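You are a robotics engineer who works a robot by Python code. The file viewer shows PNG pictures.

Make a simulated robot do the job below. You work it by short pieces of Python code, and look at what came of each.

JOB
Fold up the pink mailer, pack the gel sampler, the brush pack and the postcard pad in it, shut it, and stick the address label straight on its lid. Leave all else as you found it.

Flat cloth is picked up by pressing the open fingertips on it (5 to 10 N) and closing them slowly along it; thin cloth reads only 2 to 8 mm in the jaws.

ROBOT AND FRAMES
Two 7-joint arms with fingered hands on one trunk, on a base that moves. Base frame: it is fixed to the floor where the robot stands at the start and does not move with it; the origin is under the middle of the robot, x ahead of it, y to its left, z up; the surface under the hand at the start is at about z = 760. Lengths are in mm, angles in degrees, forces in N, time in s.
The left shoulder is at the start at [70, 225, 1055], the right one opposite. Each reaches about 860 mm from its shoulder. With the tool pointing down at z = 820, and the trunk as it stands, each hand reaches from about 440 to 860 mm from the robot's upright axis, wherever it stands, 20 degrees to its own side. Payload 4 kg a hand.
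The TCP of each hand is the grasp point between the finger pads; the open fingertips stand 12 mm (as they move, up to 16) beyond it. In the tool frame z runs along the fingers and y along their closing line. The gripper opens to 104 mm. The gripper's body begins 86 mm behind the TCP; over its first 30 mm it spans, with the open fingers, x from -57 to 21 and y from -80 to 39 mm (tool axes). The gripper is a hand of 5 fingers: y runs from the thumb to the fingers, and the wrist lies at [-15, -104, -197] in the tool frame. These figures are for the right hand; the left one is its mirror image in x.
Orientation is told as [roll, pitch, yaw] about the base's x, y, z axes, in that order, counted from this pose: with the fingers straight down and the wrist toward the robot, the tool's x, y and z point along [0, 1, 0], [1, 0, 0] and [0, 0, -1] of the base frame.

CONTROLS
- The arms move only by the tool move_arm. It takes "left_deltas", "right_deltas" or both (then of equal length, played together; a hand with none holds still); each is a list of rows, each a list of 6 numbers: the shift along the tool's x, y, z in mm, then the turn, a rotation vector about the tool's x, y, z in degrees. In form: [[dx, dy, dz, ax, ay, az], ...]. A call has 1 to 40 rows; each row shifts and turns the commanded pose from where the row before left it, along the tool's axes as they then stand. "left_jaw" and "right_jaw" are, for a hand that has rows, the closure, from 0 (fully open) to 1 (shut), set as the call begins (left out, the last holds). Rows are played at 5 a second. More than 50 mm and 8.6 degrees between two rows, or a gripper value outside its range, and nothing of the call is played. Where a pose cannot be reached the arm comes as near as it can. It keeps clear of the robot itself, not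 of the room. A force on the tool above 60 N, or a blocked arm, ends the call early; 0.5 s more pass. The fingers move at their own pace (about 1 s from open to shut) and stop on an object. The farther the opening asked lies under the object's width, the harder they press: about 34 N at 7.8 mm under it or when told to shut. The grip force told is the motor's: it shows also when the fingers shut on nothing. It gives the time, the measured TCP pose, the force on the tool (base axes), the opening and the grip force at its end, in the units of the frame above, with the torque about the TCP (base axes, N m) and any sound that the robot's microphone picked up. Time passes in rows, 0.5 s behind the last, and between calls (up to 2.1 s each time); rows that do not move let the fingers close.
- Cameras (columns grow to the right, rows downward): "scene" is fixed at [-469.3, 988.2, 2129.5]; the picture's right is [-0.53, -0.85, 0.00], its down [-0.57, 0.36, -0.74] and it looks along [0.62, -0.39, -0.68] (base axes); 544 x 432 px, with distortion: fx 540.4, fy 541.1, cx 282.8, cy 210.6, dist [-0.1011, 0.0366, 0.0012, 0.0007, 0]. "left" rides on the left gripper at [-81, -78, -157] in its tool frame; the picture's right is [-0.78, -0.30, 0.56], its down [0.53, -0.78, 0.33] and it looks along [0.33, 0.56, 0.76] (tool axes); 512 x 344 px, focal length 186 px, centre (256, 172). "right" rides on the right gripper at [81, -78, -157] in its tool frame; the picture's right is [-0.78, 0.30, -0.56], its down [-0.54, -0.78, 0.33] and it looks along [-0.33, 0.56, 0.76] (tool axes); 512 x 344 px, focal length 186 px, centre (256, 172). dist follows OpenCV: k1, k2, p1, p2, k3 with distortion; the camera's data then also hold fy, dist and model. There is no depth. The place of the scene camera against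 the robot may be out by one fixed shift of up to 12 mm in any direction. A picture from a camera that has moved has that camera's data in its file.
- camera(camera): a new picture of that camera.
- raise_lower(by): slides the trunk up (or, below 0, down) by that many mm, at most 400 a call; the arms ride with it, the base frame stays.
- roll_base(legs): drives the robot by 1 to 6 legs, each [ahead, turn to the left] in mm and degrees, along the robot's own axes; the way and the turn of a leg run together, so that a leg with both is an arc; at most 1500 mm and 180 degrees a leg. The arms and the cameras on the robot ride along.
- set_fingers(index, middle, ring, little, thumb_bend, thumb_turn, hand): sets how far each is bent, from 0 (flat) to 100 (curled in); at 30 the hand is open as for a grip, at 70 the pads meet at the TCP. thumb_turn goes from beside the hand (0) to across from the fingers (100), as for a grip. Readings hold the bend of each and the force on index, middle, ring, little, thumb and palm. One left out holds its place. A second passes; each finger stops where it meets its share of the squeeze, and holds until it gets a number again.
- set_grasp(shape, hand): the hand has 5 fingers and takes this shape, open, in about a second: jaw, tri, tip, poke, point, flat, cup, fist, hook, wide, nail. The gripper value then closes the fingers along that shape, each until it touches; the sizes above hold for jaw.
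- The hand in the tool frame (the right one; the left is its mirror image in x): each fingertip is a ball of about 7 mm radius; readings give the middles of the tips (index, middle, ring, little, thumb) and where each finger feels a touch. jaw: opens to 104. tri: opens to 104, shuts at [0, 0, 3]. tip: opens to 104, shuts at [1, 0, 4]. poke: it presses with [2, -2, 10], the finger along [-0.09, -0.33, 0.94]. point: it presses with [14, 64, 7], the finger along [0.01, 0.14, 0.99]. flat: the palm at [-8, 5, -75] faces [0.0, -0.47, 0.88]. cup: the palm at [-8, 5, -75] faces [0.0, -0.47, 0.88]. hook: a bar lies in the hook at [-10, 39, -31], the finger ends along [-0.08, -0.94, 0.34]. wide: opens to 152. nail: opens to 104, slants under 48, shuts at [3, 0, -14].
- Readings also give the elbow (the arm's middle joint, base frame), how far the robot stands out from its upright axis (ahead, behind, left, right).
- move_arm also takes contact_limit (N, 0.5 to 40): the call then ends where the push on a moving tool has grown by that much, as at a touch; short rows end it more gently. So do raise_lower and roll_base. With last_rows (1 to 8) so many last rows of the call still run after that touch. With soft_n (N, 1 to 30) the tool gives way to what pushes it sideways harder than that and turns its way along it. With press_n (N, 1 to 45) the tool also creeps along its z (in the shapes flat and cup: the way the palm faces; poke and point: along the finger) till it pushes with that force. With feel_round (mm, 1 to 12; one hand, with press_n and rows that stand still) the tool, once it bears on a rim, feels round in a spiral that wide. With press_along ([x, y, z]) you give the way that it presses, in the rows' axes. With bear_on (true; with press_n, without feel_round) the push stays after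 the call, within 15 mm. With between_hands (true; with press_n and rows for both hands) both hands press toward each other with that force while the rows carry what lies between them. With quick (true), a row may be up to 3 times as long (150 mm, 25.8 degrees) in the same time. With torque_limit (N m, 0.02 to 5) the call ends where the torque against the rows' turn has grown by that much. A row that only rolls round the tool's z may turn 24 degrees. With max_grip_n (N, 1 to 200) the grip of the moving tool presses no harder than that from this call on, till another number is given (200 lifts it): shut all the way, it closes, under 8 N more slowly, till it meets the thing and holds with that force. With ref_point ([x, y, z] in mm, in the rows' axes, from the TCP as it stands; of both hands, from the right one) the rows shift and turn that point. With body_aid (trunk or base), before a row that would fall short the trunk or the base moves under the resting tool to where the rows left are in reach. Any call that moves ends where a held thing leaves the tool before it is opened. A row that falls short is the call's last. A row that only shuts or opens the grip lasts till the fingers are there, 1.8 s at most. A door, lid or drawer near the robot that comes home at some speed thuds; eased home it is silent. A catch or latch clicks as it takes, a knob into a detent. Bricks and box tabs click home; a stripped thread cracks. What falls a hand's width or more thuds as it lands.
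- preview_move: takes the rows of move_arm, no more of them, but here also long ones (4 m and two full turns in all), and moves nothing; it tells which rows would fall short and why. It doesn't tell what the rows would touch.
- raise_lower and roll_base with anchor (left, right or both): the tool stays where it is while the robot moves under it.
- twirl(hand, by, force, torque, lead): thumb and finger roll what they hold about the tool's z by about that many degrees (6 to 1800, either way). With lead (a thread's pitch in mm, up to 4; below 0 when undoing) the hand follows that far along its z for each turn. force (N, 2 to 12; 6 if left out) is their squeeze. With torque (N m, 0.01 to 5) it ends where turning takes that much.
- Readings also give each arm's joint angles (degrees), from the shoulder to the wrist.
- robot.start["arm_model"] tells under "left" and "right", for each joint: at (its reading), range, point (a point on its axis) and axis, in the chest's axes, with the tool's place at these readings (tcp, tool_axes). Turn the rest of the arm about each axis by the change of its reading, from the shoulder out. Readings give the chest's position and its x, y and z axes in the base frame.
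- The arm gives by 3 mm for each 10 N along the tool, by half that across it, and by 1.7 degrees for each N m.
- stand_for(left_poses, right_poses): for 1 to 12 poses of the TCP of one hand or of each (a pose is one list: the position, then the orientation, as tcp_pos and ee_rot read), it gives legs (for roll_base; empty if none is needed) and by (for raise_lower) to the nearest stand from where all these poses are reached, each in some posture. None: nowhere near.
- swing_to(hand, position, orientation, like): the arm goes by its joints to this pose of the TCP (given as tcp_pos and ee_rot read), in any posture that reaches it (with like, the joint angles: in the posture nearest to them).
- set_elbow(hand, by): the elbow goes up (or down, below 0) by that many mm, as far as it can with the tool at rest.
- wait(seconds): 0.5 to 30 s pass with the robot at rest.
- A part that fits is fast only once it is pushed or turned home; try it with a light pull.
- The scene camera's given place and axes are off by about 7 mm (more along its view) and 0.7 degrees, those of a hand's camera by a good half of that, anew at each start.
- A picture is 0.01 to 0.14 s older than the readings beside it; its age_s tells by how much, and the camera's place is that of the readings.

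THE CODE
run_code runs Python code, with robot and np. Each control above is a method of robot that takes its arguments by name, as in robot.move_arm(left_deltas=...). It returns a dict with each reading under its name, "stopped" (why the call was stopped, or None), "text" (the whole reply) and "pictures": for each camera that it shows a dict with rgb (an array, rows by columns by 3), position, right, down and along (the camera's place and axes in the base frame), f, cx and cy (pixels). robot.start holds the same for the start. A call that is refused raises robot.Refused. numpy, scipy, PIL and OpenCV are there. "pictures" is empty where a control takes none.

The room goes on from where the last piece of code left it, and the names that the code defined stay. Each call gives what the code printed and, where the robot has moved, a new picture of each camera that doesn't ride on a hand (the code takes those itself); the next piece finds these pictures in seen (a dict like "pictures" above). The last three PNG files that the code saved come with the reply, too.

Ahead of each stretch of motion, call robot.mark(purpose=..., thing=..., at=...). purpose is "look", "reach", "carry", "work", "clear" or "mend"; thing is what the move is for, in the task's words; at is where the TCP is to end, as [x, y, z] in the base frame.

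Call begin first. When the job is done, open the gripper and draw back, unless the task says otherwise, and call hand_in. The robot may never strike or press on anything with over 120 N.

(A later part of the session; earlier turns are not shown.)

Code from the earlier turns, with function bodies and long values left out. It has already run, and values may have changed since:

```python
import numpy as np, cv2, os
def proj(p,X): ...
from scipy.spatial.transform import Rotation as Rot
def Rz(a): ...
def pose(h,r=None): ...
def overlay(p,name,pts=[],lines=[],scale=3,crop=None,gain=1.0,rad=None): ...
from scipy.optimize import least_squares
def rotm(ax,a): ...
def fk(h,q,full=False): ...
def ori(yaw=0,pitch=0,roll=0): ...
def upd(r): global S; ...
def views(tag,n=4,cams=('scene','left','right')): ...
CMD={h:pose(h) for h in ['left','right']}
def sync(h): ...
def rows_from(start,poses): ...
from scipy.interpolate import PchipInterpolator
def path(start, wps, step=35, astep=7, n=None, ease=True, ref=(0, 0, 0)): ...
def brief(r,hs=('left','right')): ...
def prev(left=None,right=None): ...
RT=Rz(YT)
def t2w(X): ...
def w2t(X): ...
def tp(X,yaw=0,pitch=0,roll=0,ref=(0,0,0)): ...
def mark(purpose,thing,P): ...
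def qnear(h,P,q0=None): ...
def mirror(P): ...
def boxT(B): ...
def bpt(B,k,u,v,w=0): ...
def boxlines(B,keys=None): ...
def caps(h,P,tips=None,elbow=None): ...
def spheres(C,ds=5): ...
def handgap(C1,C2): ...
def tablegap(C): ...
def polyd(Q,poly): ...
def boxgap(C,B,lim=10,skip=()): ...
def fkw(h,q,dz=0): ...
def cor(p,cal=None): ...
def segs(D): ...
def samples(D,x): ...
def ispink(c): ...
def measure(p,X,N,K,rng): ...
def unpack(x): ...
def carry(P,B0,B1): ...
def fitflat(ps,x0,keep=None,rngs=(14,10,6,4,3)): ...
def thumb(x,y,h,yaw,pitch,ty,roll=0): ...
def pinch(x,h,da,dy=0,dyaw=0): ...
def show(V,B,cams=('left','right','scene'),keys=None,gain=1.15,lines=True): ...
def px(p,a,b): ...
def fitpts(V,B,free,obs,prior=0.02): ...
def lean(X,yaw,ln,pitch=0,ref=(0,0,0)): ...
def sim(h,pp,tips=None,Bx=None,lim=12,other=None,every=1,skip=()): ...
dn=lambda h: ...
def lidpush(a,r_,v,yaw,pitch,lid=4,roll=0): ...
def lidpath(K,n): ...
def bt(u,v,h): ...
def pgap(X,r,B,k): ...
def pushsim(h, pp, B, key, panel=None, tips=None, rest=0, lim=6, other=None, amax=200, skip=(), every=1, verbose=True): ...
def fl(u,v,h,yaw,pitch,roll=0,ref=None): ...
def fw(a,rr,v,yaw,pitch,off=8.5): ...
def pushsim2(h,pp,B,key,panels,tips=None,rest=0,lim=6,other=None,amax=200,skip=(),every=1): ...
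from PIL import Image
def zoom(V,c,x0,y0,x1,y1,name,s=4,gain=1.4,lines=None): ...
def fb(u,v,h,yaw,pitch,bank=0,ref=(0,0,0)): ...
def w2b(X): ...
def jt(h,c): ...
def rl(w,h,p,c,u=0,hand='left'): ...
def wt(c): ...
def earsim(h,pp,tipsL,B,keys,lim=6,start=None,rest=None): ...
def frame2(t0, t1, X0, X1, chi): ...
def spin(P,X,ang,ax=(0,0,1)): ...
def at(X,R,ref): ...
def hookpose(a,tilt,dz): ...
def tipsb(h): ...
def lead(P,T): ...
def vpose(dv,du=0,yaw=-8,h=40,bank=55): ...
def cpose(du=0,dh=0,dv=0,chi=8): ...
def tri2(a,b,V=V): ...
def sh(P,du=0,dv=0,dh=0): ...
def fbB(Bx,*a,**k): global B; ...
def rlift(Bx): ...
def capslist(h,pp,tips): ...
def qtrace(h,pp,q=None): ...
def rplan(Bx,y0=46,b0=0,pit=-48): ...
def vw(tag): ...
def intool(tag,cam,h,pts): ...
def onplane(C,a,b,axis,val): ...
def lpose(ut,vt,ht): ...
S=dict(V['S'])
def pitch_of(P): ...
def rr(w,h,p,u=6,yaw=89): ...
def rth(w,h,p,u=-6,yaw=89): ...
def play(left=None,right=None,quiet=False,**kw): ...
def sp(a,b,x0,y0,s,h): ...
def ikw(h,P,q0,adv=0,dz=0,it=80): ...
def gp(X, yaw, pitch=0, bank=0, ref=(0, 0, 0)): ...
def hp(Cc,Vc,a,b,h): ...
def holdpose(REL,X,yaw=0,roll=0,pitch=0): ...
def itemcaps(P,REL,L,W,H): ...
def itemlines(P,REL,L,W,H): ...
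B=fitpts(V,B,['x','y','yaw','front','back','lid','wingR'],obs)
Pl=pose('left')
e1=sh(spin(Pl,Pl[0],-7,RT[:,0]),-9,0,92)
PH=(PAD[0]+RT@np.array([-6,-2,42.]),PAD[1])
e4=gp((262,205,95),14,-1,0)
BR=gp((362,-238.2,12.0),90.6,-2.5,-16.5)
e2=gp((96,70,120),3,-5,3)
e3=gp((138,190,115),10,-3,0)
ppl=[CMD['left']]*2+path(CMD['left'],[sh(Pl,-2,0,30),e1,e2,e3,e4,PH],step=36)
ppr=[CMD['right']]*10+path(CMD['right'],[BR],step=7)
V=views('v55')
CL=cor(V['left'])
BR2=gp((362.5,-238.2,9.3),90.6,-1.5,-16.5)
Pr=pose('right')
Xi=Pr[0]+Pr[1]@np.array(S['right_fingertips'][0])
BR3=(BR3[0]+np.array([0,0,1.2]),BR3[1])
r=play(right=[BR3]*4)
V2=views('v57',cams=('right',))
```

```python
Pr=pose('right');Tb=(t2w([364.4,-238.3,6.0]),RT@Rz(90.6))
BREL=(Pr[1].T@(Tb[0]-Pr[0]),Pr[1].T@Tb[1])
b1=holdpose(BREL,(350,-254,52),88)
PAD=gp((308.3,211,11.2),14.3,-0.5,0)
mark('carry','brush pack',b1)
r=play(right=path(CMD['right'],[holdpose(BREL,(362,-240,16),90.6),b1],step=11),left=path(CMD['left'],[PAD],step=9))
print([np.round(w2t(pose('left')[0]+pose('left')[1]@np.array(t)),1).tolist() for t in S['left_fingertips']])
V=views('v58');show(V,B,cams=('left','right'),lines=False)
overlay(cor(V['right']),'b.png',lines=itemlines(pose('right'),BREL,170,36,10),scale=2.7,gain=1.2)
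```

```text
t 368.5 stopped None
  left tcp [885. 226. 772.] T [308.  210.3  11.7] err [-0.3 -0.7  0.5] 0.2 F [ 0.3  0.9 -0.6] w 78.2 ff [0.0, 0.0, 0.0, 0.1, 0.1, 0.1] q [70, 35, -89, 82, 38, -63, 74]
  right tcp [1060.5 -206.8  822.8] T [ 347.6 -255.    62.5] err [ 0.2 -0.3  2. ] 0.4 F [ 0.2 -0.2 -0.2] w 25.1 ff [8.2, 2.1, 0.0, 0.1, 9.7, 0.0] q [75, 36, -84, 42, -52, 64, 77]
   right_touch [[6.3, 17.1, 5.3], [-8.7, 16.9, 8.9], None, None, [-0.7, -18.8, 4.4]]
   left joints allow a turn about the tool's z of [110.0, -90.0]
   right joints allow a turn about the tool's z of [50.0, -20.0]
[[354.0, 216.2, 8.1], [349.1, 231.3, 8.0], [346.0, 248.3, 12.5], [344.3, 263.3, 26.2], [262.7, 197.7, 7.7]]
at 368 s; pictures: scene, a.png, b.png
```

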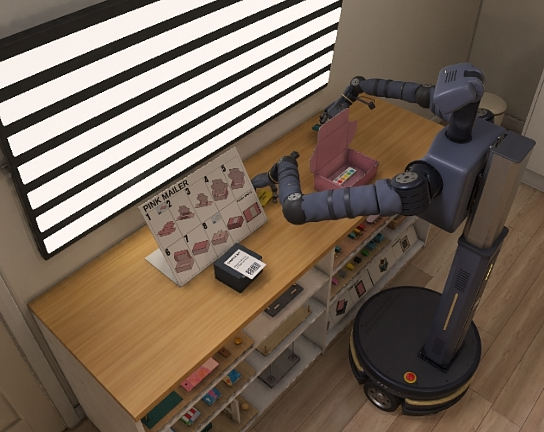

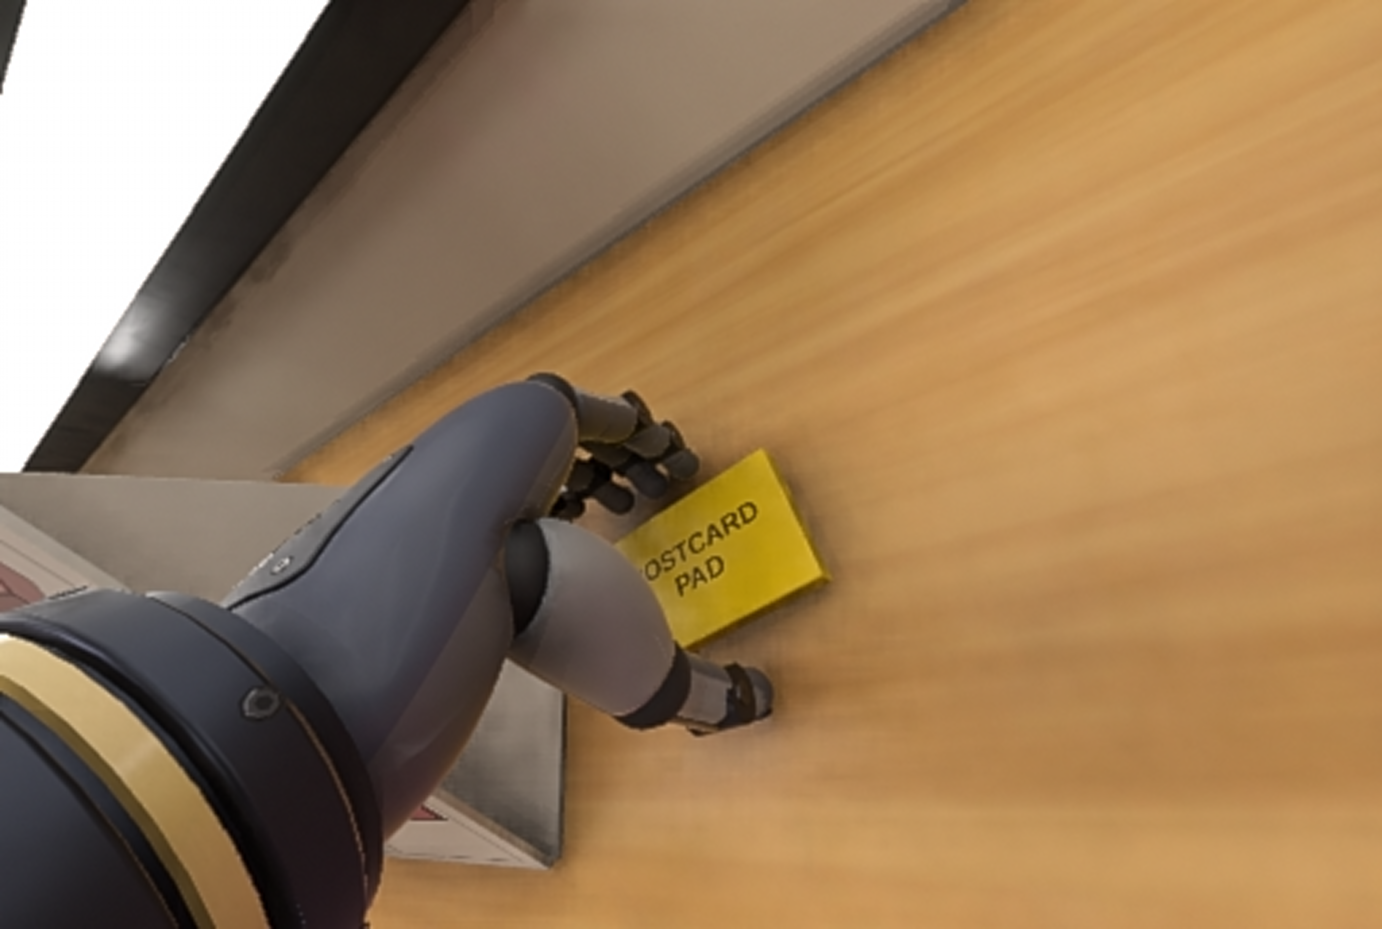

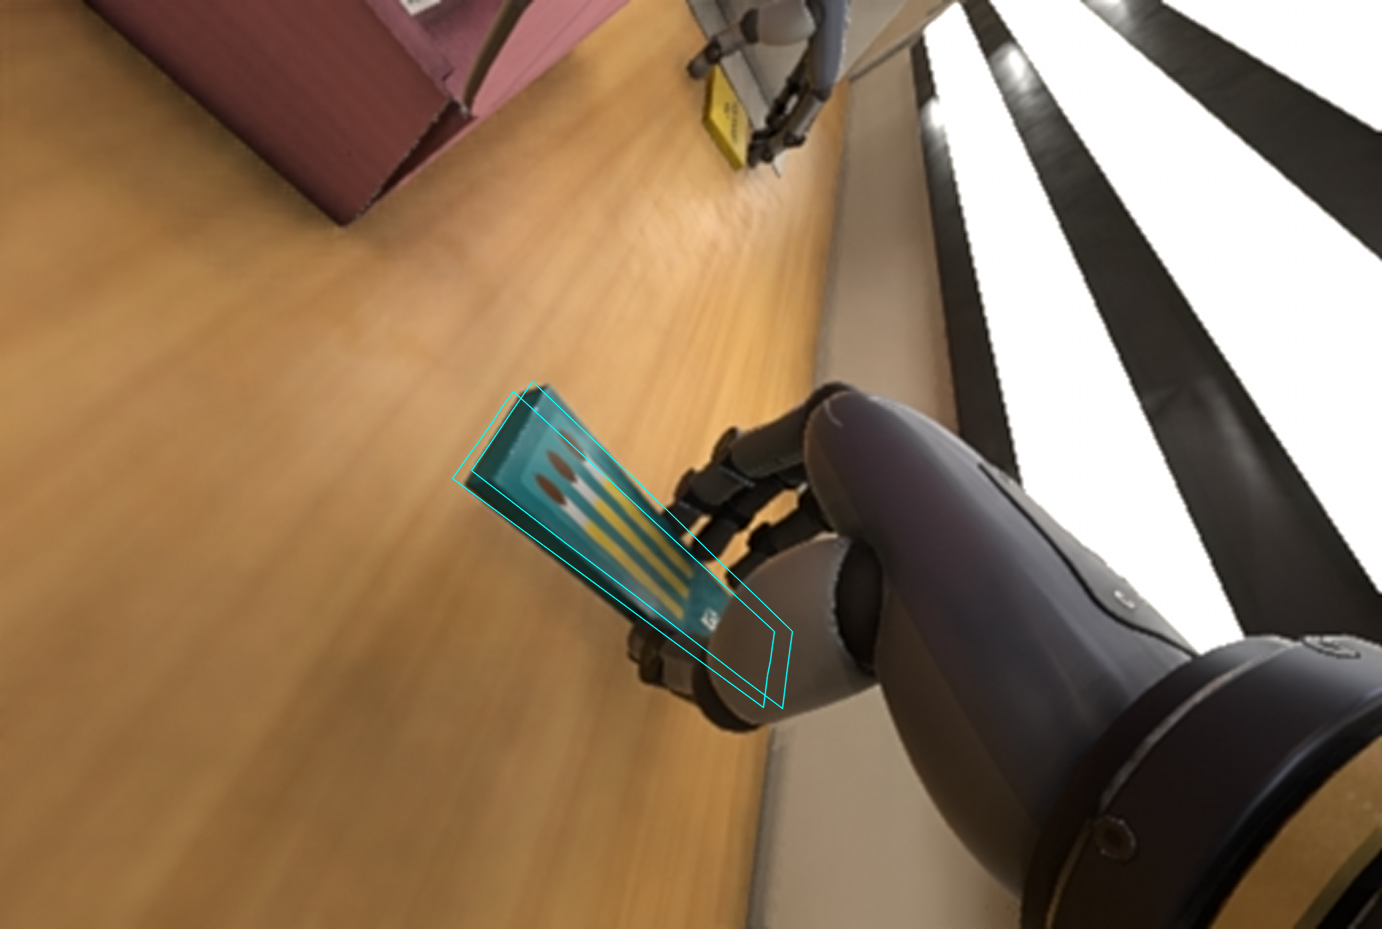

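```python
def fitrel(Vc,P,REL,obs,free=(0,1,2,3,4,5),w=(0.3,0.6,0.6,0.1,0.1,0.1)):
    Cc=cor(Vc)
    def mk(x): return (REL[0]+REL[1]@x[:3],REL[1]@Rot.from_rotvec(np.radians(x[3:])).as_matrix())
    def res(x):
        r_=mk(x);return np.concatenate([proj(Cc,P[0]+P[1]@(r_[0]+r_[1]@np.array(X,float)))-px(Vc,a,b) for X,a,b in obs]+[x*np.array(w)])
    s=least_squares(res,np.zeros(6));print(np.round(s.x,1),np.round(s.fun[:2*len(obs)],1));return mk(s.x)
# item frame: x = closing axis (across), y = length (+y is the near end here)
BREL=fitrel(V['right'],pose('right'),BREL,[((-18,85,5),484,478),((18,85,5),549,385),((-18,85,-5),466,487),((18,85,-5),528,391)],w=(1,1,1,0.05,0.3,0.05))
hvb=holdpose(BREL,bt(-28,0,106),B['yaw'],roll=8,pitch=-4)
wb=[holdpose(BREL,(280,-345,85),68),holdpose(BREL,(160,-350,112),36,roll=4),holdpose(BREL,(96,-235,120),6,roll=8,pitch=-4),hvb]
ppr=path(CMD['right'],wb,step=36,astep=6);print(len(ppr))
Lc=caps('left',pose('left'),None,S['left_elbow'])
sim('right',ppr,None,B,lim=25,every=2,other=Lc)
print([boxgap(itemcaps(P,BREL,170,36,10),B,22) for P in ppr])
PB=holdpose(BREL,bt(-28,0,8),B['yaw'],pitch=-4);sim('right',[PB],None,B,lim=14,other=Lc)
prev(right=ppr)
```

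```text
[-0.4 -1.3  0.   5.1 -2.6  1.7] [ 1.   0.9 -0.4 -0.7 -0.7 -0.8 -0.6 -0.3]
22
0 [ 341 -267   64] [ 75  39 -84  47 -53  61  80] e0 tab 51.5 f0  hands 325.2 f0p cam
2 [ 309 -315   80] [ 75  53 -84  66 -59  51  94] e0 tab 66.4 f0  hands 360.9 f0p cam
4 [ 274 -344   94] [ 76  64 -87  83 -71  41 112] e0 tab 79.8 f0  hands 382.3 palm cam
6 [ 236 -352  105] [ 77  72 -88  96 -86  37 137] e0 tab 91.4 f0  hands 388.2 palm cam
8 [ 193 -353  115] [  73   79  -84  109 -105   39  164] e0 tab 101 f0  hands 390.8 palm cam
10 [ 154 -345  121] [  53   82  -63  120 -121   46  171] e26 tab 107.3 f0  hands 389.1 palm cam
12 [ 125 -315  125] [   6   48    1  131 -140   83  171] e16 tab 112.2 f0  hands 368.5 palm cam
14 [ 105 -266  128] [   9   18    2  139 -163  103  171] e18 tab 115.5 thumb  hands 330.6 palm cam
16 [  92 -215  128] [   9   12  -10  143 -163  107  171] e90 tab 115.5 thumb  hands 290 palm cam
18 [  87 -153  124] [  10    9  -23  143 -163  109  171] e139 tab 111.1 thumb  hands 238 palm cam
20 [ 90 -89 117] [  11    5  -36  143 -163  109  171] e190 tab 103.8 thumb  hands 183.2 palm cam
21 [ 92 -73 115] [  11    4  -39  143 -163  109  171] e202 tab 101.9 thumb  hands 170.7 palm cam
['', '', '', '', '', '', '', '', '', '', '', '', '', '', '', '', '', '', '', 'earFR/item:21.5 sideR/item:19.5 spineR/item:18.6 innerR/item:20.6', 'earFR/item:21.4 sideR/item:21.9 spineR/item:16.7 innerR/item:17.1', '']
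0 [ 92 -72  16] [  33   33  -66  125 -163   89  171] e114 tab 3.5 thumb base/thumb:2.5 base/f0:2.6 base/f1:9.9 front/thenar:-6.4 front/thumb:4.8 hands 182.6 palm cam
preview 22 rows: right hand would fall short: row 15, 16, 17, 18, 19, 20, 21, 22 (row 15: joint 5, 7 at its end (1 is at the shoulder); short by 6.0 mm and 1.0 degrees; another posture of the arm reaches the last pose; with body_aid the robot looks for a place from which the rows are in reach)
right fingertips at the last pose, as now bent (base frame): [[780.0, -99.0, 872.0], [783.0, -116.0, 877.0], [781.0, -133.0, 884.0], [785.0, -142.0, 899.0], [739.0, -118.0, 871.0]]
at 368 s; pictures: scene
```

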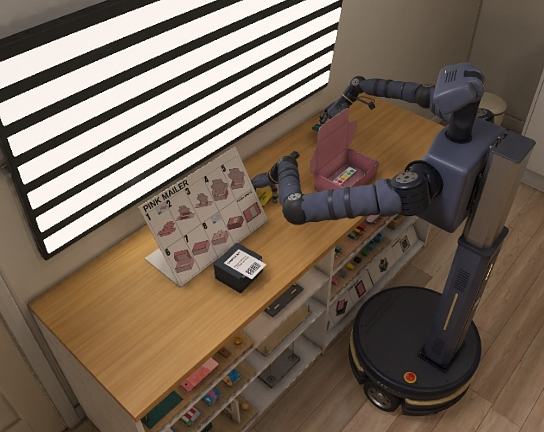

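```python
def fkw(h,q):
    C_=np.array(S['chest axes']).T;c=np.array(S['chest position']);o=fk(h,np.array(q,float));return c+C_@o[0],C_@o[1]
def jpath(h,qs,n):
    qs=np.array(qs,float);d=np.r_[0,np.cumsum(np.abs(np.diff(qs,axis=0)).max(1))];f=PchipInterpolator(d,qs) if len(qs)>2 else (lambda s:qs[0]+(qs[1]-qs[0])*s/d[-1])
    w=np.ones(n);w[0]=w[-1]=0.4;w[1]=w[-2]=0.8;s=np.cumsum(w)/w.sum()*d[-1];return [f(x) for x in s]
def desc(P):
    R=RT.T@P[1];z=R[:,2];y=R[:,1];return np.round(w2t(P[0])).astype(int).tolist(),'z',np.round(z,2).tolist(),'yawY %.0f'%np.degrees(np.arctan2(y[1],y[0]))
q0=np.array(S['right_joint angles']);print(np.round(w2t(fkw('right',q0)[0]),1),np.round(w2t(pose('right')[0]),1))
for P,nm in ((hvb,'hover'),(PB,'place'),(holdpose(BREL,(110,-300,120),10,roll=8,pitch=-10),'side')):
    for qi in ([40,36,-53,120,25,-85,45],[60,36,-80,120,25,-85,70],[20,36,-30,120,0,-85,30]):
        q,e,el=ikw('right',P,qi);print(nm,np.round(q),round(e,1),np.round(w2t(el)))
qe=ikw('right',holdpose(BREL,(110,-300,120),10,roll=8,pitch=-10),[40,36,-53,120,25,-85,45])[0]
for q in jpath('right',[q0,qe],12): print(np.round(q),*desc(fkw('right',q)))
```

```text
[ 346.1 -254.9   62.6] [ 347.6 -255.    62.5]
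hover [  90.   25. -106.  129.   41. -102.  102.] 0.0 [  33. -337.  368.]
hover [  94.   23. -110.  129.   44.  -99.  105.] 0.0 [  35. -330.  391.]
hover [   9.  -12.  -33.  129.  -38. -105.    6.] 0.0 [-208. -140.   61.]
place [  7.   2. -43. 117. -37. -98.  24.] 0.0 [-220. -215.   49.]
place [  63.   22. -100.  117.   17. -110.   87.] 0.0 [   3. -321.  230.]
place [  2.  -4. -38. 117. -42. -93.  18.] 0.0 [-249. -183.   48.]
side [ 27.  78. -41. 139.  25. -68.  54.] 0.0 [-222. -539.  309.]
side [ 52.  81. -69. 139.  25. -65.  60.] 0.0 [-214. -542.  339.]
side [  7.  68. -17. 139.  26. -73.  42.] 0.0 [-237. -522.  247.]
[ 74.  37. -83.  46. -49.  59.  76.] [351, -241, 65] z [0.35, 0.13, -0.93] yawY 88
[ 70.  40. -79.  53. -43.  48.  75.] [360, -220, 76] z [0.45, 0.22, -0.87] yawY 85
[ 65.  45. -75.  63. -35.  36.  72.] [366, -208, 98] z [0.56, 0.28, -0.78] yawY 79
[ 60.  49. -71.  72. -28.  23.  70.] [367, -209, 121] z [0.65, 0.28, -0.71] yawY 71
[ 56.  53. -67.  81. -21.  11.  68.] [360, -220, 142] z [0.7, 0.25, -0.67] yawY 60
[ 51.  57. -63.  91. -13.  -2.  66.] [345, -237, 155] z [0.72, 0.19, -0.66] yawY 48
[ 46.  61. -59. 100.  -6. -15.  63.] [321, -255, 161] z [0.71, 0.12, -0.69] yawY 35
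[ 42.  65. -55. 110.   2. -27.  61.] [288, -270, 159] z [0.65, 0.05, -0.75] yawY 24
[ 37.  69. -50. 119.   9. -40.  59.] [243, -281, 152] z [0.56, -0.02, -0.83] yawY 17
[ 32.  73. -46. 128.  16. -53.  57.] [188, -289, 141] z [0.43, -0.09, -0.9] yawY 12
[ 29.  76. -43. 136.  22. -63.  55.] [136, -294, 132] z [0.3, -0.16, -0.94] yawY 10
[ 27.  78. -41. 139.  25. -68.  54.] [108, -297, 129] z [0.24, -0.2, -0.95] yawY 10
at 368 s; pictures: none, as the robot has not moved
```

```python
hvb=holdpose(BREL,bt(10,0,104),B['yaw'],roll=9,pitch=-9)
PB=holdpose(BREL,bt(21,0,21),B['yaw'],roll=2,pitch=-3)
Ps=holdpose(BREL,(122,-325,120),10,roll=9,pitch=-12)
qe=ikw('right',Ps,[35,60,-50,130,20,-70,55])[0];print(np.round(qe))
qm=(q0+qe)/2+np.array([0,13,0,-3,0,0,0]);qm[5]=-2
QQ=jpath('right',[q0,qm,qe],17)
off=pose('right')[0]-fkw('right',q0)[0]
pj=[(fkw('right',q)[0]+off,fkw('right',q)[1]) for q in QQ]
ppr=pj[:-2]+path(pj[-3],[Ps,holdpose(BREL,(112,-205,122),3,roll=10,pitch=-10),hvb],step=36,ease=True)
for i,P in enumerate(ppr):
    if i%2==0 or i==len(ppr)-1: print(i,*desc(P),boxgap(caps('right',P)+itemcaps(P,BREL,170,36,10),B,40))
rw=np.array(rows_from(CMD['right'],ppr));print(np.round(np.linalg.norm(rw[:,:3],axis=1)),np.round(np.linalg.norm(rw[:,3:],axis=1),1))
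print(np.round(qtrace('right',ppr+path(hvb,[PB],step=20))[::2]).astype(int))
```

```text
[ 28.  84. -45. 136.  25. -57.  57.]
0 [352, -268, 63] z [0.33, 0.09, -0.94] yawY 87 
2 [363, -326, 77] z [0.49, 0.09, -0.87] yawY 75 
4 [363, -387, 105] z [0.62, 0.03, -0.78] yawY 62 
6 [351, -431, 135] z [0.7, -0.06, -0.71] yawY 50 
8 [330, -448, 158] z [0.71, -0.14, -0.69] yawY 37 
10 [298, -439, 167] z [0.66, -0.19, -0.72] yawY 25 
12 [249, -410, 160] z [0.56, -0.21, -0.8] yawY 15 
14 [178, -359, 141] z [0.4, -0.19, -0.9] yawY 10 
16 [141, -341, 132] z [0.33, -0.18, -0.93] yawY 10 
18 [111, -301, 129] z [0.25, -0.18, -0.95] yawY 8 
20 [108, -234, 130] z [0.22, -0.19, -0.96] yawY 5 
22 [113, -170, 129] z [0.2, -0.2, -0.96] yawY 2 earFR/item:38.9 sideR/item:33.7 spineR/item:32.9 spineR/thumb:39.1 innerR/item:35.2 innerR/thumb:39.9
24 [121, -109, 120] z [0.19, -0.21, -0.96] yawY 1 lid/f1p:39.6 earFR/item:26.1 earBR/item:25.8 sideR/item:15.6 spineR/item:14.7 innerR/item:16.9
26 [129, -73, 113] z [0.18, -0.22, -0.96] yawY 0 lid/f1p:31 lid/f0p:33.2 lid/f1:33.3 lid/f0:35.5 lid/f2p:37.1 lid/f2:39.4 earFR/item:36.1 earBR/item:32.3 sideR/item:30.9 spineR/item:23.7 innerR/item:23.3
[14. 27. 34. 34. 33. 30. 26. 20. 16. 15. 19. 25. 33. 41. 49. 15. 28. 27.
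 24. 32. 35. 33. 30. 31. 31. 25. 13.] [4.1 7.8 9.5 9.1 8.6 8.  7.3 6.6 5.9 5.4 5.  4.8 4.9 5.3 5.9 1.4 2.9 3.6
 1.8 1.8 1.8 1.8 0.7 0.7 0.7 0.6 0.3]
[[  74   37  -82   43  -51   61   77    0]
 [  67   47  -74   51  -47   48   76    0]
 [  60   57  -67   62  -41   33   77    0]
 [  53   65  -61   73  -36   16   79    0]
 [  53   72  -66   85  -32   -1   85    0]
 [  66   78  -83   98  -15  -17   80    0]
 [  67   82  -85  112    2  -32   70    0]
 [  65   85  -83  127   16  -47   64    0]
 [  62   87  -81  133   19  -51   62    0]
 [  60   82  -78  139   23  -63   64    0]
 [  60   66  -77  141   21  -84   69    0]
 [  63   50  -79  138   21  -99   74    0]
 [  67   36  -85  131   21 -106   80    0]
 [  71   28  -90  125   23 -107   85    0]
 [  74   27  -95  123   26 -104   88    0]
 [  74   25 -100  118   26 -102   89    0]
 [  73   23 -102  113   27 -100   88    0]]
at 368 s; pictures: none, as the robot has not moved
```

```python
qm=(q0+qe)/2+np.array([0,5,0,-2,0,0,0]);qm[5]=-2
QQ=jpath('right',[q0,qm,qe],12)
pj=[(fkw('right',q)[0]+off,fkw('right',q)[1]) for q in QQ]
wb=pj[1:-2]+[Ps,holdpose(BREL,(112,-205,124),3,roll=10,pitch=-10),hvb]
ppr=path(CMD['right'],wb,step=36,astep=6.5)
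for i,P in enumerate(ppr):
    if i%2==0 or i==len(ppr)-1: print(i,*desc(P),boxgap(caps('right',P)+itemcaps(P,BREL,170,36,10),B,40))
rw=np.array(rows_from(CMD['right'],ppr));print(np.round(np.linalg.norm(rw[:,:3],axis=1)),np.round(np.linalg.norm(rw[:,3:],axis=1),1))
p=prev(right=ppr+path(hvb,[PB],step=20))
```

```text
0 [351, -256, 62] z [0.31, 0.09, -0.95] yawY 88 
2 [363, -265, 70] z [0.42, 0.14, -0.9] yawY 82 
4 [372, -279, 83] z [0.53, 0.16, -0.83] yawY 75 
6 [376, -299, 102] z [0.62, 0.15, -0.77] yawY 67 
8 [370, -322, 122] z [0.69, 0.1, -0.72] yawY 57 
10 [354, -346, 141] z [0.72, 0.03, -0.7] yawY 45 
12 [321, -364, 152] z [0.69, -0.05, -0.72] yawY 30 
14 [263, -362, 151] z [0.59, -0.11, -0.8] yawY 17 
16 [200, -346, 141] z [0.45, -0.14, -0.88] yawY 11 wingR/item:22.3
18 [133, -326, 130] z [0.31, -0.17, -0.94] yawY 10 
20 [107, -289, 130] z [0.25, -0.19, -0.95] yawY 7 
22 [110, -209, 133] z [0.21, -0.19, -0.96] yawY 3 
24 [116, -144, 128] z [0.2, -0.21, -0.96] yawY 2 earFR/item:35.4 earBR/item:39.9 sideR/item:28.2 spineR/item:27.4 innerR/item:29.6
26 [126, -86, 116] z [0.19, -0.22, -0.96] yawY 1 lid/f1p:34.4 lid/f1:36.7 lid/f0p:36.7 lid/f0:39 earFR/item:29.1 earBR/item:26.1 sideR/item:21.6 spineR/item:15.6 innerR/item:15.7
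27 [129, -73, 113] z [0.18, -0.22, -0.96] yawY 0 lid/f1p:31 lid/f0p:33.2 lid/f1:33.3 lid/f0:35.5 lid/f2p:37.1 lid/f2:39.4 earFR/item:36.1 earBR/item:32.3 sideR/item:30.9 spineR/item:23.7 innerR/item:23.3
[ 4.  7. 10. 10. 12. 13. 14. 15. 16. 17. 18. 19. 21. 25. 33. 33. 33. 37.
 34. 21. 29. 40. 40. 33. 33. 33. 27. 14.] [2.4 4.8 6.  6.  6.  6.  6.  6.  6.  5.9 6.  6.  5.9 5.9 6.  5.  4.8 4.4
 4.4 2.9 2.  2.  2.  1.  0.7 0.7 0.6 0.3]
preview 35 rows: every row is in reach
right fingertips at the last pose, as now bent (base frame): [[827.0, -84.0, 786.0], [829.0, -99.0, 792.0], [827.0, -115.0, 801.0], [831.0, -124.0, 818.0], [785.0, -102.0, 786.0]]
at 368 s; pictures: scene
```

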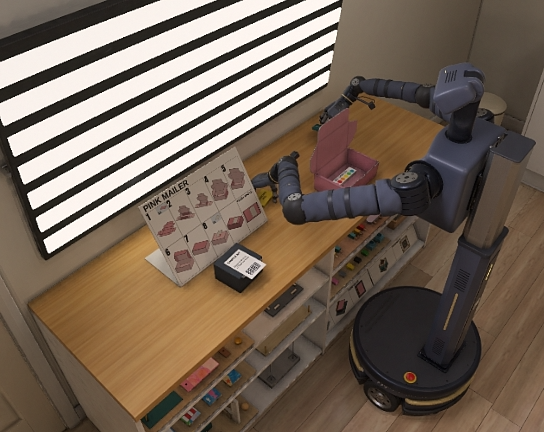

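```python
mark('carry','brush pack',hvb)
r=play(right=ppr,left=[CMD['left']],left_jaw=1.0,max_grip_n=15)
print([np.round(w2t(pose('left')[0]+pose('left')[1]@np.array(t)),1).tolist() for t in S['left_fingertips']])
V=views('v59');show(V,B,cams=('left','right','scene'),lines=False)
overlay(cor(V['right']),'b.png',lines=itemlines(pose('right'),BREL,170,36,10)+boxlines(B),scale=2.7,gain=1.2)
```

```text
t 374.4 stopped None
  left tcp [885.  226.3 772.5] T [308.1 210.6  12.2] err [-0.2 -0.4  1. ] 0.2 F [0.1 0.6 0.1] w 47.3 ff [7.7, 4.9, 2.9, 0.0, 15.6, 0.0] q [70, 35, -89, 82, 38, -63, 74]
  right tcp [796.4 -97.3 874.6] T [127.7 -72.3 114.3] err [-1.1  0.8  1.7] 0.2 F [-0.1  0.4 -0.8] w 25.8 ff [8.8, 1.6, 0.0, 0.0, 9.4, 0.1] q [71, 28, -89, 126, 23, -108, 85]
   left_touch [[-5.7, 24.6, 3.8], [10.9, 25.1, 3.9], [27.7, 24.9, 1.3], None, [1.0, -29.6, 3.1]]
   right_touch [[4.8, 17.7, 3.9], [-9.2, 16.8, 8.6], None, None, [1.8, -19.7, 4.1]]
   left joints allow a turn about the tool's z of [110.0, -90.0]
   right joints allow a turn about the tool's z of [10.0, -260.0]
[[339.6, 212.6, 9.1], [334.1, 228.5, 8.2], [329.8, 245.0, 12.6], [321.7, 258.4, 24.4], [273.8, 203.2, 8.8]]
at 374 s; pictures: scene, a.png, c.png, b.png
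```

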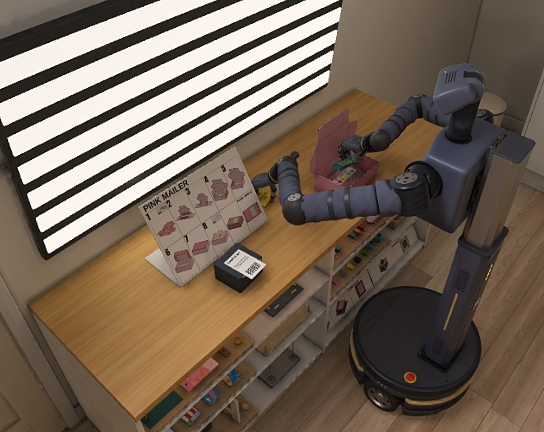

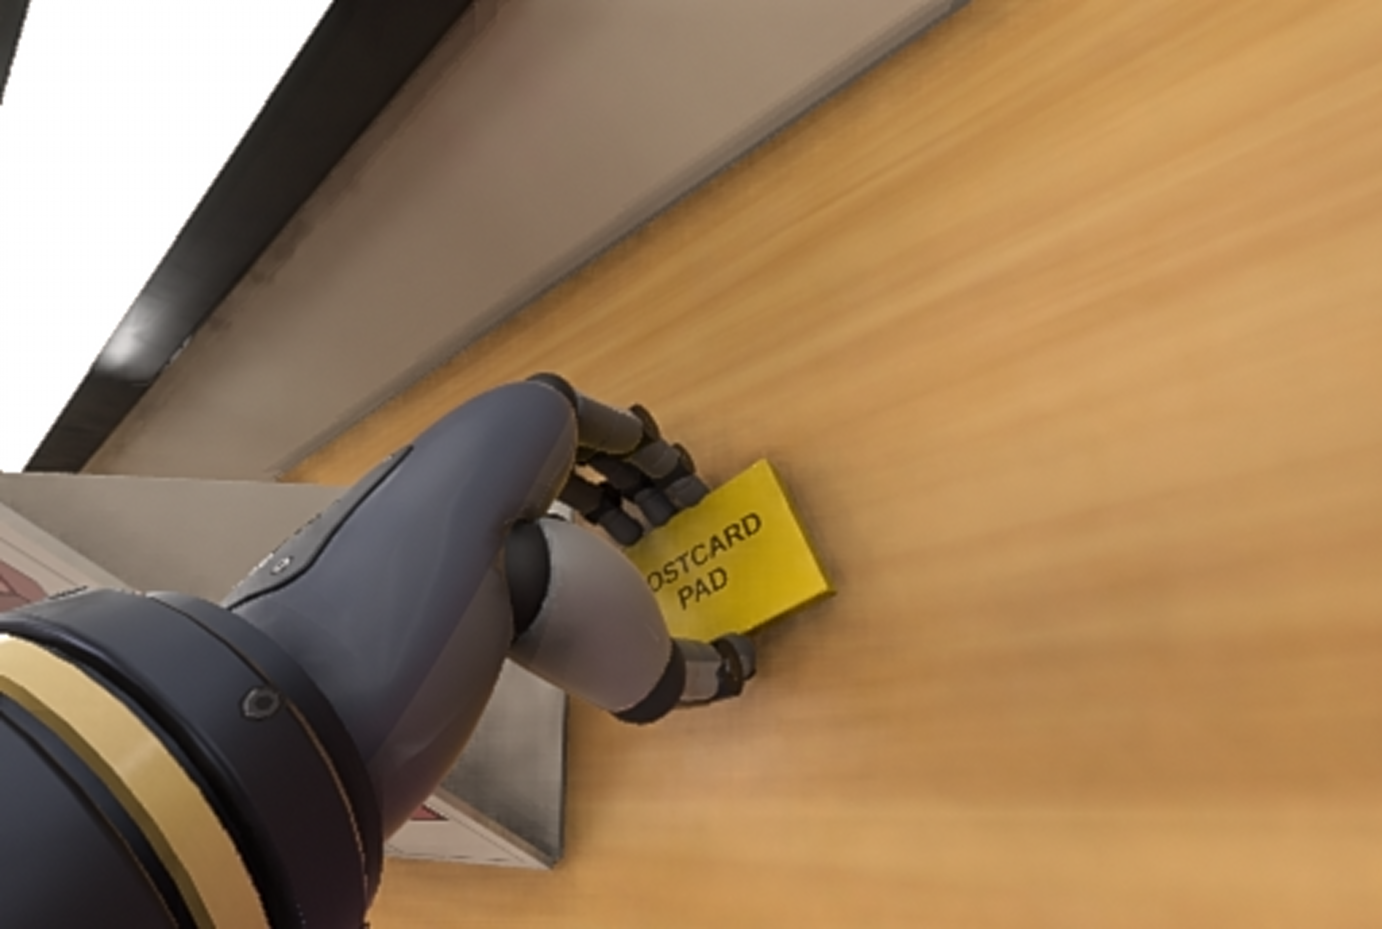

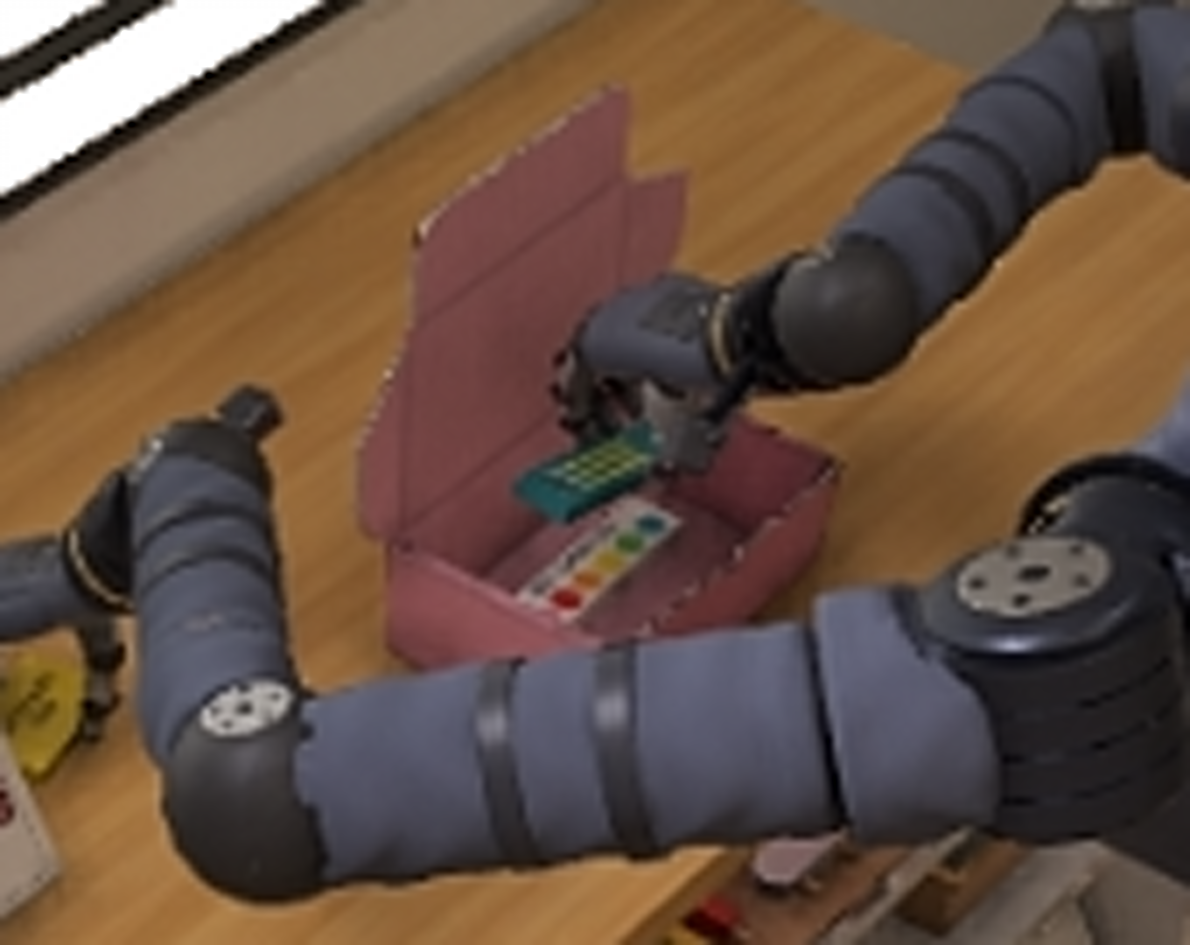

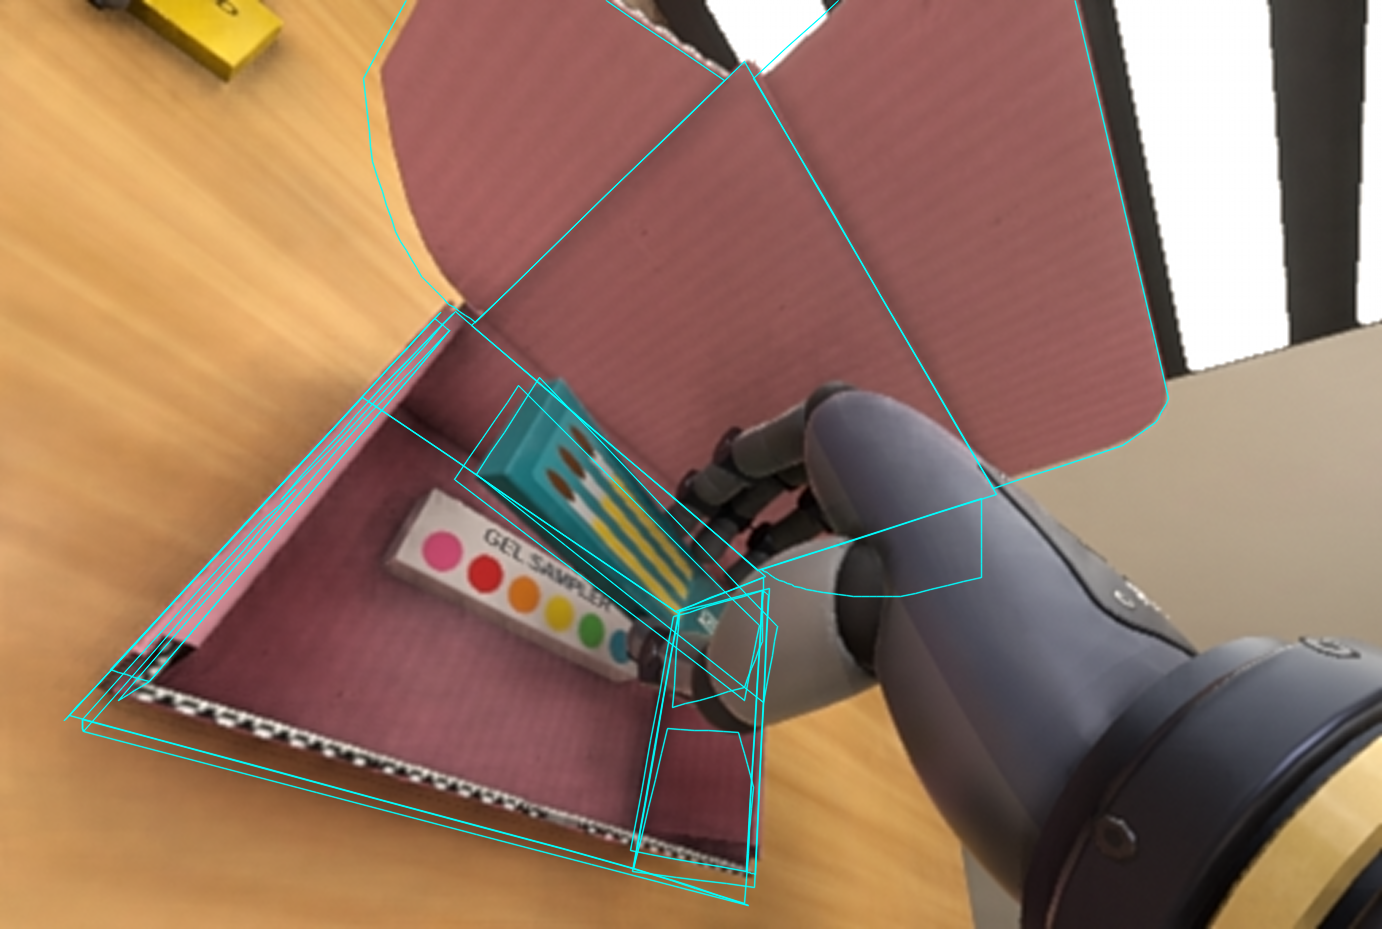

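```python
zoom(V,'right',360,340,800,700,'a.png',s=3,gain=1.5)
obs=[('right','front',-142.4,109.8,128,690),('right','front',-142.4,-109.8,756,873),('right','back',141.4,109.8,462,303),('right','lid',275.5,102,748,63),('right','lid',275.5,-102,998,487),('right','wingL',202,165,381,70),('right','sideL',-70.3,186,99,684),
('scene','front',-142.4,-109.8,842,468),('scene','lid',275.5,-102,632,182),('scene','lid',275.5,102,410,335),('scene','base',69,112.7,392,655),('scene','wingR',248,-165,688,172)]
B=fitpts(V,B,['x','y','yaw','front','back','lid','wingL','wingR'],obs)
CR=cor(V['right'])
print('gel',[np.round(w2b(t2w(hp(CR,V['right'],a,b,16))),1) for a,b in [(434,490),(395,553),(628,675)]])
BREL2=fitrel(V['right'],pose('right'),BREL,[((-18,85,5),499,474),((18,85,5),561,378),((-18,85,-5),478,478)],w=(1,1,1,0.05,0.3,0.05))
```

```text
{'x': 121.8, 'y': -77.2, 'yaw': 0.6, 'front': 89.6, 'back': 79.0, 'lid': 10.2, 'wingL': 17.2, 'wingR': 0.2} res [-0.1, -0.8, -1.5, 1.8, 0.2, 0.4, -1.5, -0.1, -2.1, 0.4, -0.6, -0.3, 1.2, 0.6, -0.1, -0.6, -0.4, -1.3, -0.5, -0.2, 1.2, -0.3, 0.2, -0.6]
gel [array([38.3, 68.1, 16. ]), array([ 5. , 67.7, 16. ]), array([  6.6, -67.7,  16. ])]
[-0.1 -1.   0.   5.5  0.7  0.1] [ 0.8  0.3  0.1 -0.8 -1.3 -0.1]
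at 374 s; pictures: a.png
```

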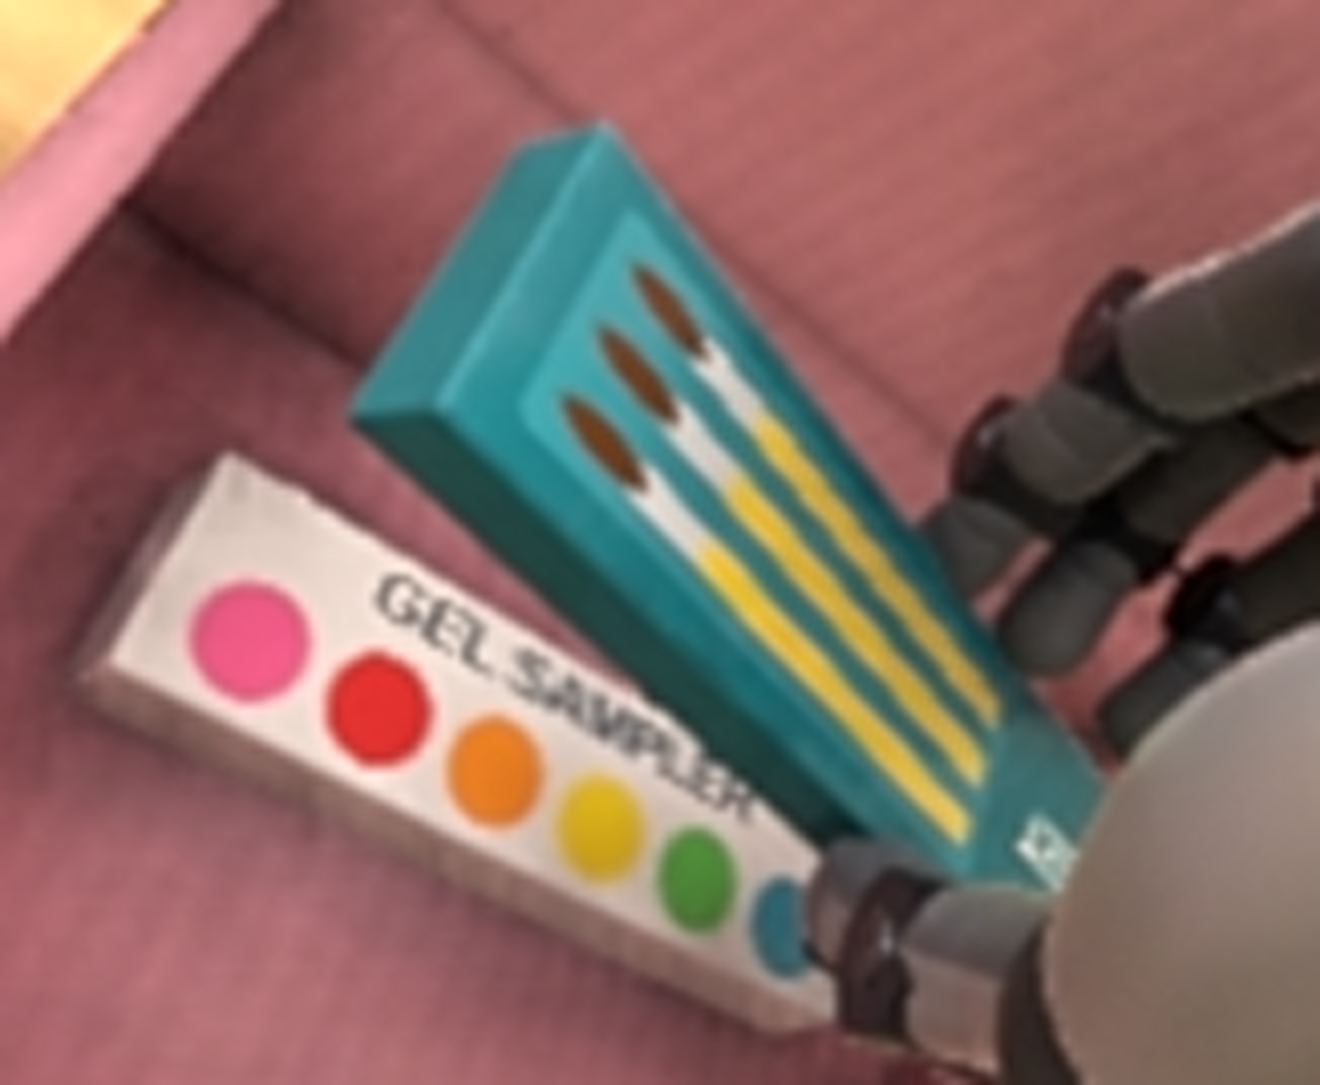

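```python
ims=[]
for tag in ('v49','v59'):
    ims.append(overlay(cor(vw(tag)['scene']),None,lines=boxlines(B,['front','back','lid','tuck','wingL','wingR','sideL','sideR']),scale=7,crop=(305,105,395,210),gain=1.2))
Image.fromarray(np.hstack(ims)).save('a.png')
Cs=cor(V['scene']);V['scene']['disp']
print('gel scene',[np.round(w2b(t2w(hp(Cs,V['scene'],a,b,16))),1) for a,b in [(637,497),(682,519)]])
```

```text
gel scene [array([ 40. , -73.9,  16. ]), array([  8.4, -74. ,  16. ])]
at 374 s; pictures: a.png
```

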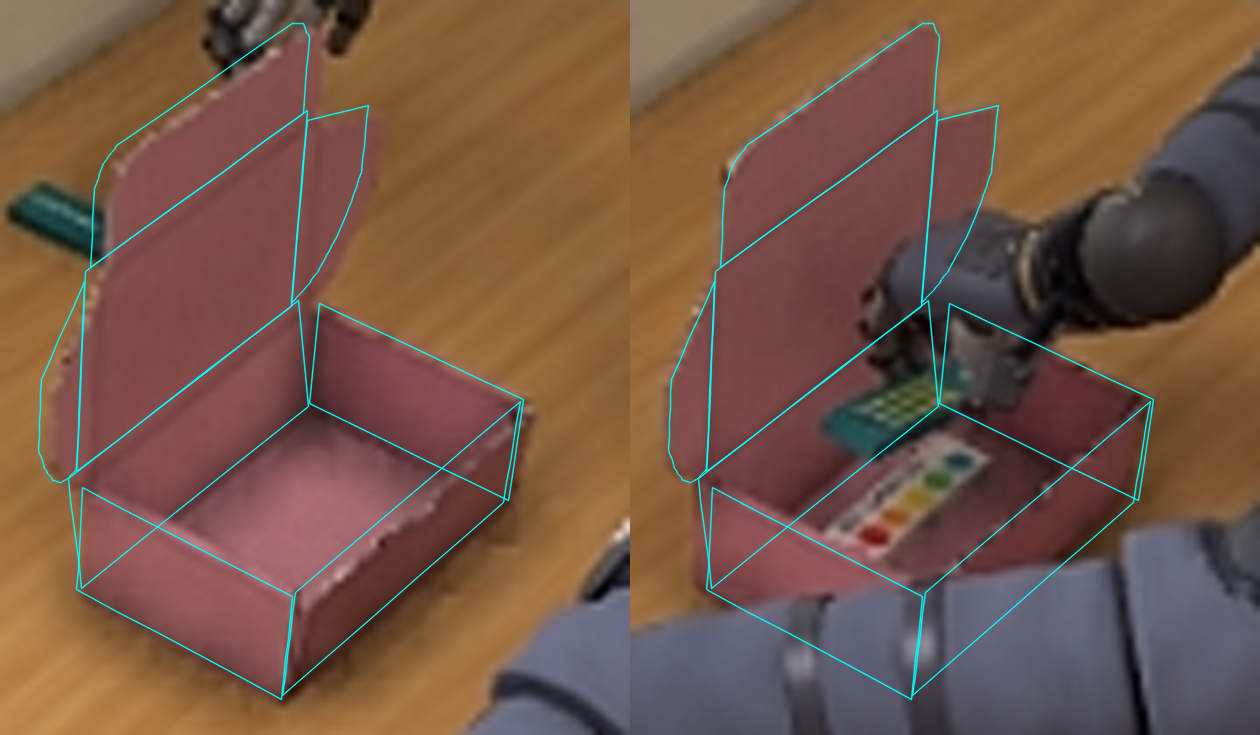

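```python
B.update(x=126.3,front=85.5,back=82.3,lid=7)
BREL=BREL2
pb1=holdpose(BREL,(139,-76,55),0.6,roll=11,pitch=-5);pb2=holdpose(BREL,(143,-76.5,33),0.6,roll=7,pitch=-3);pb3=holdpose(BREL,(143,-76.5,20),0.6,roll=6,pitch=-3)
pp=path(CMD['right'],[pb1,pb2],step=20)
sim('right',pp+[pb3],None,B,lim=14,every=2);print([boxgap(itemcaps(P,BREL,170,36,12),B,20) for P in pp+[pb3]])
p=prev(right=pp+[pb3])
if 'every row' in p['text']:
    mark('carry','brush pack',pb3)
    r=play(right=pp+path(pb2,[pb3],n=4,ease=False)+[pb3])
    print(tipsb('right'))
V=views('v60');show(V,B,cams=('right','scene'),lines=False)
```

```text
0 [130 -73 106] [  73   28  -92  125   24 -106   86] e0 tab 91.6 thumb  
2 [136 -72  77] [  74   26  -97  120   26 -103   88] e0 tab 63.2 thumb  
4 [141 -71  48] [  74   23 -101  114   27 -102   88] e0 tab 34.9 thumb  
6 [143 -71  28] [  73   21 -104  111   27 -101   88] e0 tab 15.6 thumb  
['', '', '', 'innerL/item:19.1', 'base/item:19.5 innerL/item:18.7 innerR/item:19.7', 'base/item:14.8 innerL/item:18.7 innerR/item:19.3', 'base/item:3.1 innerL/item:18.4 innerR/item:19.1']
preview 7 rows: every row is in reach
right fingertips at the last pose, as now bent (base frame): [[829.0, -83.0, 786.0], [831.0, -97.0, 793.0], [829.0, -114.0, 801.0], [833.0, -121.0, 818.0], [787.0, -101.0, 785.0]]
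t 377.0 stopped None
  left tcp [883.9 225.2 772.4] T [306.7 209.9  12.1] err [-1.6 -1.1  0.9] 0.2 F [ 0.9 -0.2  0.6] w 46.7 ff [8.8, 4.4, 1.6, 0.0, 14.8, 0.0] q [70, 35, -89, 82, 38, -63, 74]
  right tcp [809.8 -92.  794.6] T [142.1 -71.2  34.3] err [-0.6 -0.1  6.2] 0.5 F [ 0.3 -0.9  8.9] w 26.6 ff [10.6, 11.7, 0.1, 0.0, 14.2, 0.0] q [66, 22, -95, 112, 20, -104, 81]
   left_touch [[-6.2, 26.0, 4.3], [10.8, 24.7, 4.4], [27.6, 25.2, 1.9], None, [-0.1, -29.8, 3.4]]
   right_touch [[6.3, 16.6, 3.9], [-10.6, 16.7, 8.8], None, None, [-0.6, -19.0, 2.9]]
   right joints allow a turn about the tool's z of [80.0, -250.0]
[[38.4, 9.9, 29.2], [34.3, -5.9, 38.0], [26.9, -19.8, 45.9], [29.0, -28.7, 62.1], [-7.7, 3.9, 29.0]]
at 377 s; pictures: scene, a.png, b.png
```

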